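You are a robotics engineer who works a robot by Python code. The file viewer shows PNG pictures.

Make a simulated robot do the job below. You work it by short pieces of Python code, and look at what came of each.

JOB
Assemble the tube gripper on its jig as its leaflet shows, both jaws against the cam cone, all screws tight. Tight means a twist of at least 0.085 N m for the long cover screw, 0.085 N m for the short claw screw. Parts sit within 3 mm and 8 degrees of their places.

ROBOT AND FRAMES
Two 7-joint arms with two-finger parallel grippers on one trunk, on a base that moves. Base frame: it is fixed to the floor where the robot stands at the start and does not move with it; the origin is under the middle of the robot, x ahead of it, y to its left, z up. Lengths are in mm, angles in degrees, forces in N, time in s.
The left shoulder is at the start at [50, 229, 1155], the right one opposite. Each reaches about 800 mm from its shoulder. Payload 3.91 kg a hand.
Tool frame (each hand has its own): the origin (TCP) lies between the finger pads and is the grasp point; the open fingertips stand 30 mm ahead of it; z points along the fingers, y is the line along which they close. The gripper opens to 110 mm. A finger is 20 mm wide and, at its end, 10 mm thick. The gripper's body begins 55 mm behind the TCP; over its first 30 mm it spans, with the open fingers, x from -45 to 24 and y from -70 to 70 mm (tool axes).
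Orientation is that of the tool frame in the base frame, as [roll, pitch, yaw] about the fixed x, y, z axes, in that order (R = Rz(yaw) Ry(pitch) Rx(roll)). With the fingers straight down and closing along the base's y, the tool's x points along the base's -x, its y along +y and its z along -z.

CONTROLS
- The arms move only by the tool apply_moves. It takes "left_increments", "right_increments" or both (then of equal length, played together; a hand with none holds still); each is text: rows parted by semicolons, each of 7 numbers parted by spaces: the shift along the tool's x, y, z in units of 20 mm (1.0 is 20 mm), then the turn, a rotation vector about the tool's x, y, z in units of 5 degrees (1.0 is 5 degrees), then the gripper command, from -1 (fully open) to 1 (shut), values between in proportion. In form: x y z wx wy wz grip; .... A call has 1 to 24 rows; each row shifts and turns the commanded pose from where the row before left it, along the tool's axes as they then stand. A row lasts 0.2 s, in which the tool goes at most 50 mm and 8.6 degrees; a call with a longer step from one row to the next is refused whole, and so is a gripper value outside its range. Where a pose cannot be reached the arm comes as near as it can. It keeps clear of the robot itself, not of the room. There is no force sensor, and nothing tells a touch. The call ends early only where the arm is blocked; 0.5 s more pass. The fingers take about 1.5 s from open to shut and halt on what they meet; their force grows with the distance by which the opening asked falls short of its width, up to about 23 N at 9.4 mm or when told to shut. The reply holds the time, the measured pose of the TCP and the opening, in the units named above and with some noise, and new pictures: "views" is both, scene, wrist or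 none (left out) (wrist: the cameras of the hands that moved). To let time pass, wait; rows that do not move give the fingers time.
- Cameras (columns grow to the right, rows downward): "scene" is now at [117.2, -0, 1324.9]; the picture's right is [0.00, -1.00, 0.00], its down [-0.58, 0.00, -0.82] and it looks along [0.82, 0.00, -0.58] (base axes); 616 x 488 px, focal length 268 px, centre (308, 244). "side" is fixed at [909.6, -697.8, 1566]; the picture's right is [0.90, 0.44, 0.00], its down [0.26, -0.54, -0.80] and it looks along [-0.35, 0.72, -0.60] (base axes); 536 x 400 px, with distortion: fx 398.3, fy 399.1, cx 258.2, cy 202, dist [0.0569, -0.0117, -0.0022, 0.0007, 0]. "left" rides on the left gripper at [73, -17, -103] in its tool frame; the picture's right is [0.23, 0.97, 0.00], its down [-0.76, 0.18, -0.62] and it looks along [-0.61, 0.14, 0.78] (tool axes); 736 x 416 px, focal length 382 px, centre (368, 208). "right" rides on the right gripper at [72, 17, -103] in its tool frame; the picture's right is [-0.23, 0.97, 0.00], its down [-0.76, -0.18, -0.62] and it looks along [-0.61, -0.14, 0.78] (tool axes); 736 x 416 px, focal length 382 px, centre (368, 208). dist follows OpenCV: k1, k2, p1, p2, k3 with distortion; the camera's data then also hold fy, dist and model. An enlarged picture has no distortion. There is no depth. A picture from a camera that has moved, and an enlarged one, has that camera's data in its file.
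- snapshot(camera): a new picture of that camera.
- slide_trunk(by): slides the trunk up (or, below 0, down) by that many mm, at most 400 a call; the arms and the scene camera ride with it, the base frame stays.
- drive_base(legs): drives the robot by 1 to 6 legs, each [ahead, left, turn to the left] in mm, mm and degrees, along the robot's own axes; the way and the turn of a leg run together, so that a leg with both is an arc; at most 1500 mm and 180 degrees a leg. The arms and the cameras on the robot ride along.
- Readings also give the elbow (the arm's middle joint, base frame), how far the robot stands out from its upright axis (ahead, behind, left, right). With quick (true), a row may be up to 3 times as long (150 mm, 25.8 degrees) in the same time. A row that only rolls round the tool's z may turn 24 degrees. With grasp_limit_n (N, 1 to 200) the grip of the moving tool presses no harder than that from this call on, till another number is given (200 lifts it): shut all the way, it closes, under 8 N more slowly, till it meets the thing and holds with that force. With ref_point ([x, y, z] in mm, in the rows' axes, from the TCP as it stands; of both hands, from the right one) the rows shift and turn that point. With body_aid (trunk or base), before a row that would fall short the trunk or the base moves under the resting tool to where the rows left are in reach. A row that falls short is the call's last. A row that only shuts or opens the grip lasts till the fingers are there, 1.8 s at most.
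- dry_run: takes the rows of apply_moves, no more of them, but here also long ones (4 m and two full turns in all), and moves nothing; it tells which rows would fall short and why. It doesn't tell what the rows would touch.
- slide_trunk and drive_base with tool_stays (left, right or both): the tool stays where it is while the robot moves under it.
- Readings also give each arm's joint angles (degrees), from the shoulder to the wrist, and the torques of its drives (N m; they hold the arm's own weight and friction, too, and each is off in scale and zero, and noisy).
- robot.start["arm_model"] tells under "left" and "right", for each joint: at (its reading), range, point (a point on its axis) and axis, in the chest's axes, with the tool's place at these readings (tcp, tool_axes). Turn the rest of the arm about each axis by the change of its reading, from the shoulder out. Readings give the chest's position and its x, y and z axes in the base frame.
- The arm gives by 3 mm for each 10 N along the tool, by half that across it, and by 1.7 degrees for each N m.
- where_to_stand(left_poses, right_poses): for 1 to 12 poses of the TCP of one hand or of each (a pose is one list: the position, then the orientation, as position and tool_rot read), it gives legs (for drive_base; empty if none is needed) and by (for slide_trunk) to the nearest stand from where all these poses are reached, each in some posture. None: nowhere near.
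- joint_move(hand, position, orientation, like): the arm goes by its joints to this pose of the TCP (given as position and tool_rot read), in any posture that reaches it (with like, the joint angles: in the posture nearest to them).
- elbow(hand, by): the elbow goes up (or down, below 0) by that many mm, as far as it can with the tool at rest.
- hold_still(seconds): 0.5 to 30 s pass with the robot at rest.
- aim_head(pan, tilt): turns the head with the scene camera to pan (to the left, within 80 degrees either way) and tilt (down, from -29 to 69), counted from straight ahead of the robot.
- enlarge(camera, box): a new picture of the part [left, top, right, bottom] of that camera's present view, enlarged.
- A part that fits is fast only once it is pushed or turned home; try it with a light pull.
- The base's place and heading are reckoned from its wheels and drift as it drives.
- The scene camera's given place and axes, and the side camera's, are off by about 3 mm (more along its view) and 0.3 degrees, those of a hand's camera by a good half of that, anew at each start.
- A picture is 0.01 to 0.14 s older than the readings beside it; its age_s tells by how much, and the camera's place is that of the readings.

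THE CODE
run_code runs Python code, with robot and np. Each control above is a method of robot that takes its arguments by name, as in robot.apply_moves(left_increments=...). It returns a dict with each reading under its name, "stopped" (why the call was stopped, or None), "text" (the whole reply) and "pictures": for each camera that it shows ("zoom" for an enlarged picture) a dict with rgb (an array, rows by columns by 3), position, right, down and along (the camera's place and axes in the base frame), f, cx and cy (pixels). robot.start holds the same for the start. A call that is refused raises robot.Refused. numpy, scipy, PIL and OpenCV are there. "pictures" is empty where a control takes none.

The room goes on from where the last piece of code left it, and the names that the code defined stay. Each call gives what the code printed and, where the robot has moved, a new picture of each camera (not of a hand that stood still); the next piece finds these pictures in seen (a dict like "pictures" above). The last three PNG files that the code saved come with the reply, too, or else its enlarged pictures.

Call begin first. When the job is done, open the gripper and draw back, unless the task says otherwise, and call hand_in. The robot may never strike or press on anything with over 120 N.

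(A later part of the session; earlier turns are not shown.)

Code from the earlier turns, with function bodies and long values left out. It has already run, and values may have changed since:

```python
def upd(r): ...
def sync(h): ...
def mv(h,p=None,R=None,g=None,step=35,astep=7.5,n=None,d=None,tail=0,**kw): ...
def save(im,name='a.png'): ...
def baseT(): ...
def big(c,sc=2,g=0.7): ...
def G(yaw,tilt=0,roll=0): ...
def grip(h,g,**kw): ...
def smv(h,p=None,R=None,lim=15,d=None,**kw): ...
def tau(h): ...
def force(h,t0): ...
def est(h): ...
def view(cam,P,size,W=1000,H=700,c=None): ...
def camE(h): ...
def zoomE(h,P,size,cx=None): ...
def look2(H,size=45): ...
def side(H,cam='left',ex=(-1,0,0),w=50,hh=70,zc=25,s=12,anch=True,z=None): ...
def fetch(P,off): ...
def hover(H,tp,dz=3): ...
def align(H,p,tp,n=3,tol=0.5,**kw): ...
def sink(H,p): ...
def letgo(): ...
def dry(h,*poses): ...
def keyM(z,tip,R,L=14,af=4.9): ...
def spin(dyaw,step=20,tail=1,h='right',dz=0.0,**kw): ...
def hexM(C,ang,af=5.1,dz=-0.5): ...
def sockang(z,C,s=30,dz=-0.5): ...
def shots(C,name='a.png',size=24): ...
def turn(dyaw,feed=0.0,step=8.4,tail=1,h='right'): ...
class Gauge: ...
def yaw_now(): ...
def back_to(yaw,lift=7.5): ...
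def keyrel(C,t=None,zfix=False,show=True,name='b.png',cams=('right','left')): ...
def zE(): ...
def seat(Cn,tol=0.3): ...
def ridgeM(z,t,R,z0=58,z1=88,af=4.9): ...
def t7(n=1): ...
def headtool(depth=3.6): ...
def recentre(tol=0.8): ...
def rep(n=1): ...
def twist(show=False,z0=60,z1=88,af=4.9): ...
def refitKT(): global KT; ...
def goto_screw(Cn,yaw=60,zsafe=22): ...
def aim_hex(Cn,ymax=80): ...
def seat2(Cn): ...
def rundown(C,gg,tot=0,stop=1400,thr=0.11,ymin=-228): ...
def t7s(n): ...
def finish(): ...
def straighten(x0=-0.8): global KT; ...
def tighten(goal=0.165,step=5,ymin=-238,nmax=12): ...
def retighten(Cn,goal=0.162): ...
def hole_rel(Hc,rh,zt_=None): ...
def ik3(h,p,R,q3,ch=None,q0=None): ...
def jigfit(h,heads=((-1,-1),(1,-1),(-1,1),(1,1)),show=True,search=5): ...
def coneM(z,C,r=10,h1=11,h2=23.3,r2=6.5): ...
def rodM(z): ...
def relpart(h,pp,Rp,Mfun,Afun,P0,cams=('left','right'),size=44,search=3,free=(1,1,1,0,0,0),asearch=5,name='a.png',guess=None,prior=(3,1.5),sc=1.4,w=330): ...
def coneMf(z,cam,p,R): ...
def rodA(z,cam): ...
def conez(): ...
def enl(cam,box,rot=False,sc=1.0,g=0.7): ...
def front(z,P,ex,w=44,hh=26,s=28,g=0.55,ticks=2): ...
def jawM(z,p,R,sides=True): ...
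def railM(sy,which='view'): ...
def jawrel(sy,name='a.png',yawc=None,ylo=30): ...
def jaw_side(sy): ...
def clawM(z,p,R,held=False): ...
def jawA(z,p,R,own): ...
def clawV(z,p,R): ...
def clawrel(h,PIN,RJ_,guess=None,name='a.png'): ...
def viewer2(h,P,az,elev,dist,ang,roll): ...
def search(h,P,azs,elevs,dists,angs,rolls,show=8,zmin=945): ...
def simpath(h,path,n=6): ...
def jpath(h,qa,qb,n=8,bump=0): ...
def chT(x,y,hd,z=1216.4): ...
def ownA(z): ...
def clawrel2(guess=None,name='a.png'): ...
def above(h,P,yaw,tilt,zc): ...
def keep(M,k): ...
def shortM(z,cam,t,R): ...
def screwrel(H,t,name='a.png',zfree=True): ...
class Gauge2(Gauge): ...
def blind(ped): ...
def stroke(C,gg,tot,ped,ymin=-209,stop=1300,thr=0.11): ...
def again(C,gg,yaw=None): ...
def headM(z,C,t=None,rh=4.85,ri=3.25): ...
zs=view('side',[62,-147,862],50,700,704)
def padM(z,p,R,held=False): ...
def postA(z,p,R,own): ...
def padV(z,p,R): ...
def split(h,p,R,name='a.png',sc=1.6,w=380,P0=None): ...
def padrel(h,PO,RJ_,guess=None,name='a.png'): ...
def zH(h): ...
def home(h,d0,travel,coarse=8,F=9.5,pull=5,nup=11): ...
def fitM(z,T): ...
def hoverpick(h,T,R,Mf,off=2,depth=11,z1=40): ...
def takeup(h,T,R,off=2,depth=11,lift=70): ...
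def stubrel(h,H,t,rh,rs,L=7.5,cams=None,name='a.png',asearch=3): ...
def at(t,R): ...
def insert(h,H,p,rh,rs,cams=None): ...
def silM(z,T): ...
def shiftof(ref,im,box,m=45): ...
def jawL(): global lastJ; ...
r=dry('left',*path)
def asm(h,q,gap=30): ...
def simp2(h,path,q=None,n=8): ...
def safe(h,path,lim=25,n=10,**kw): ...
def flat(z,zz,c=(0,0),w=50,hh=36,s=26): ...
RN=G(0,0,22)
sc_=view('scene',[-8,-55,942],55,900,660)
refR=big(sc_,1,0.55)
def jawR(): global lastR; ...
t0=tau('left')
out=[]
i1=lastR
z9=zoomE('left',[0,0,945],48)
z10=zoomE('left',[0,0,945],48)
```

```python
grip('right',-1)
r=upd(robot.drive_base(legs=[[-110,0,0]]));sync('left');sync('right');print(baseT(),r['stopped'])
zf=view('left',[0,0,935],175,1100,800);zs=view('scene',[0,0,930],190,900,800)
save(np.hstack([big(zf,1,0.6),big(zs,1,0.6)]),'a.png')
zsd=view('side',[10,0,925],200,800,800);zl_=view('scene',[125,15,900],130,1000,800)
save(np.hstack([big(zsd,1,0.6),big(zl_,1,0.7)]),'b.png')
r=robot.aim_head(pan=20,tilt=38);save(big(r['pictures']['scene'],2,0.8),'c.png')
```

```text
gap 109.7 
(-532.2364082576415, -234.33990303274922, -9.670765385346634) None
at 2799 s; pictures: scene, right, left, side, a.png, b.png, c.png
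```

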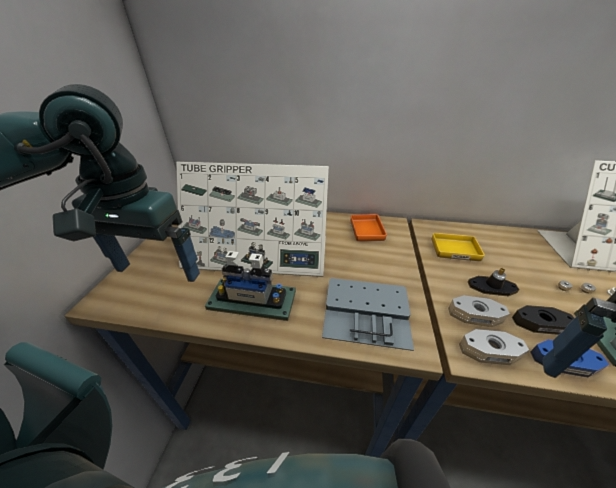

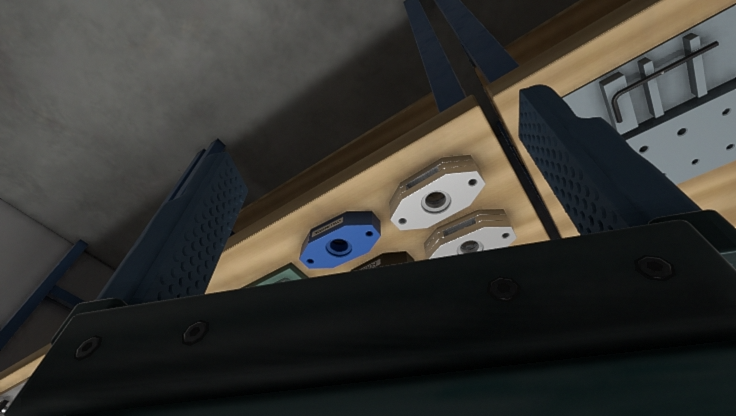

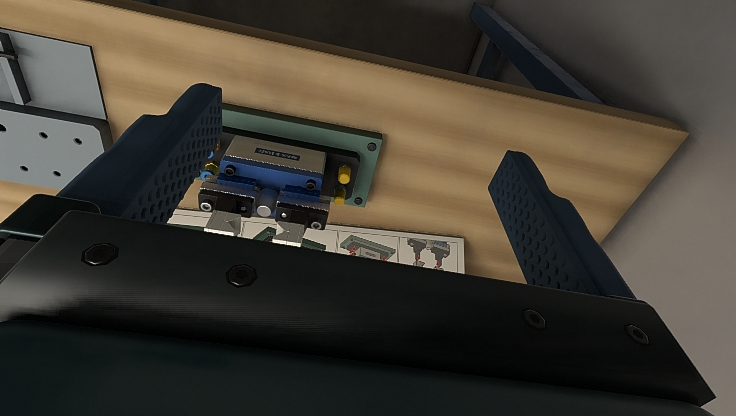

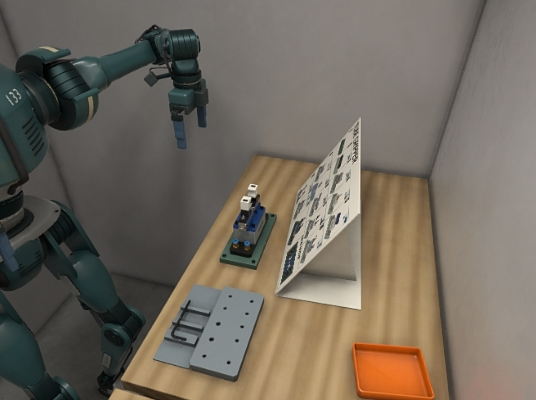

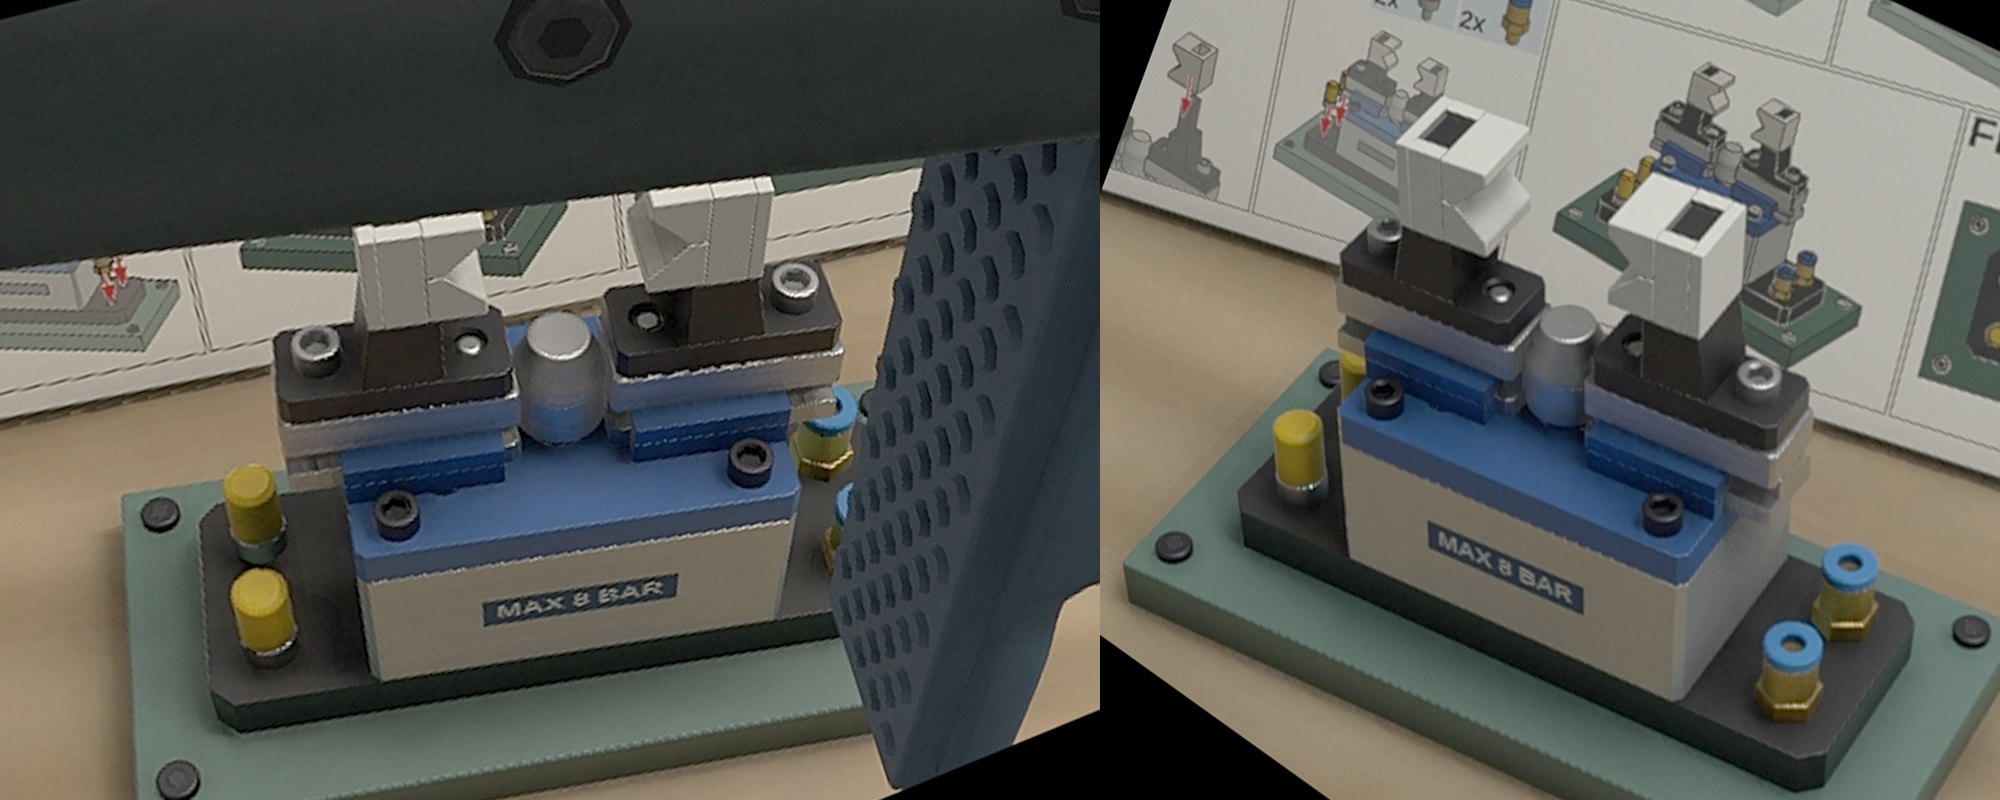

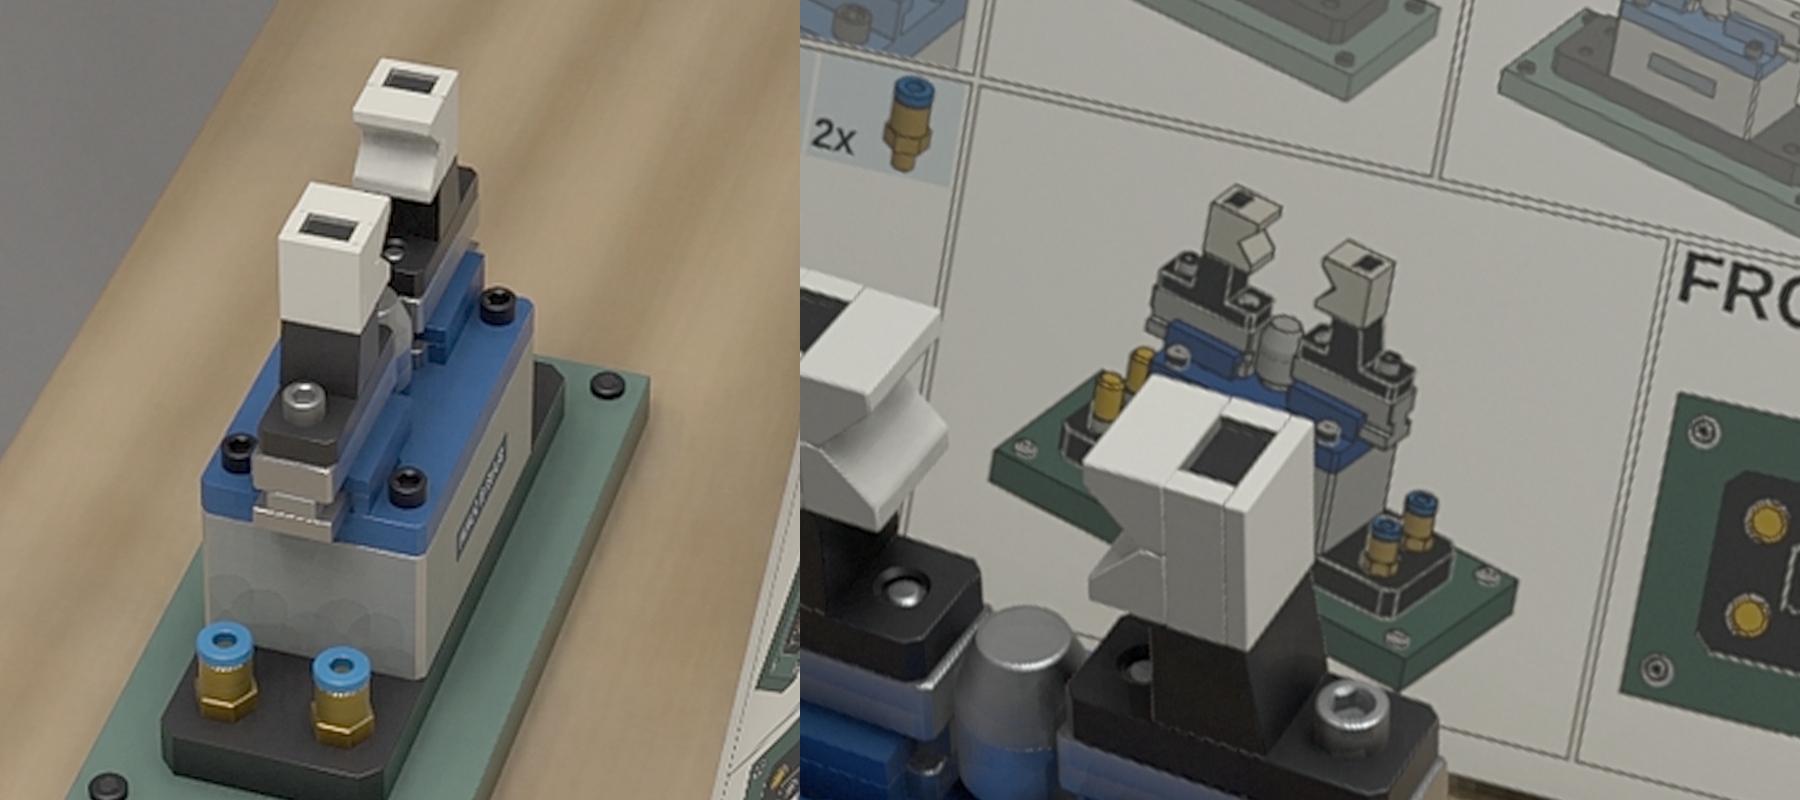

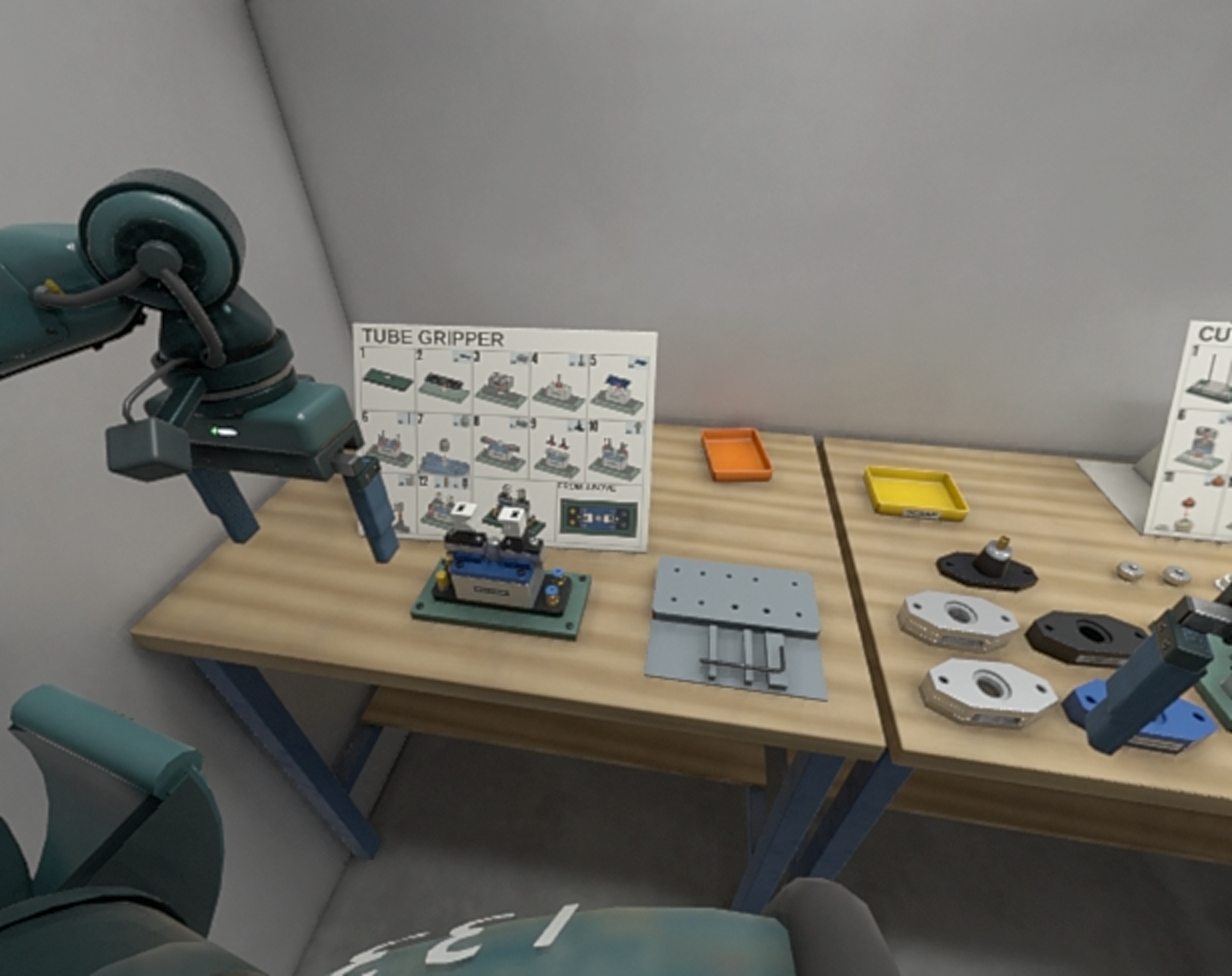

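Request:
hand_in()

```text
Handed in.
```

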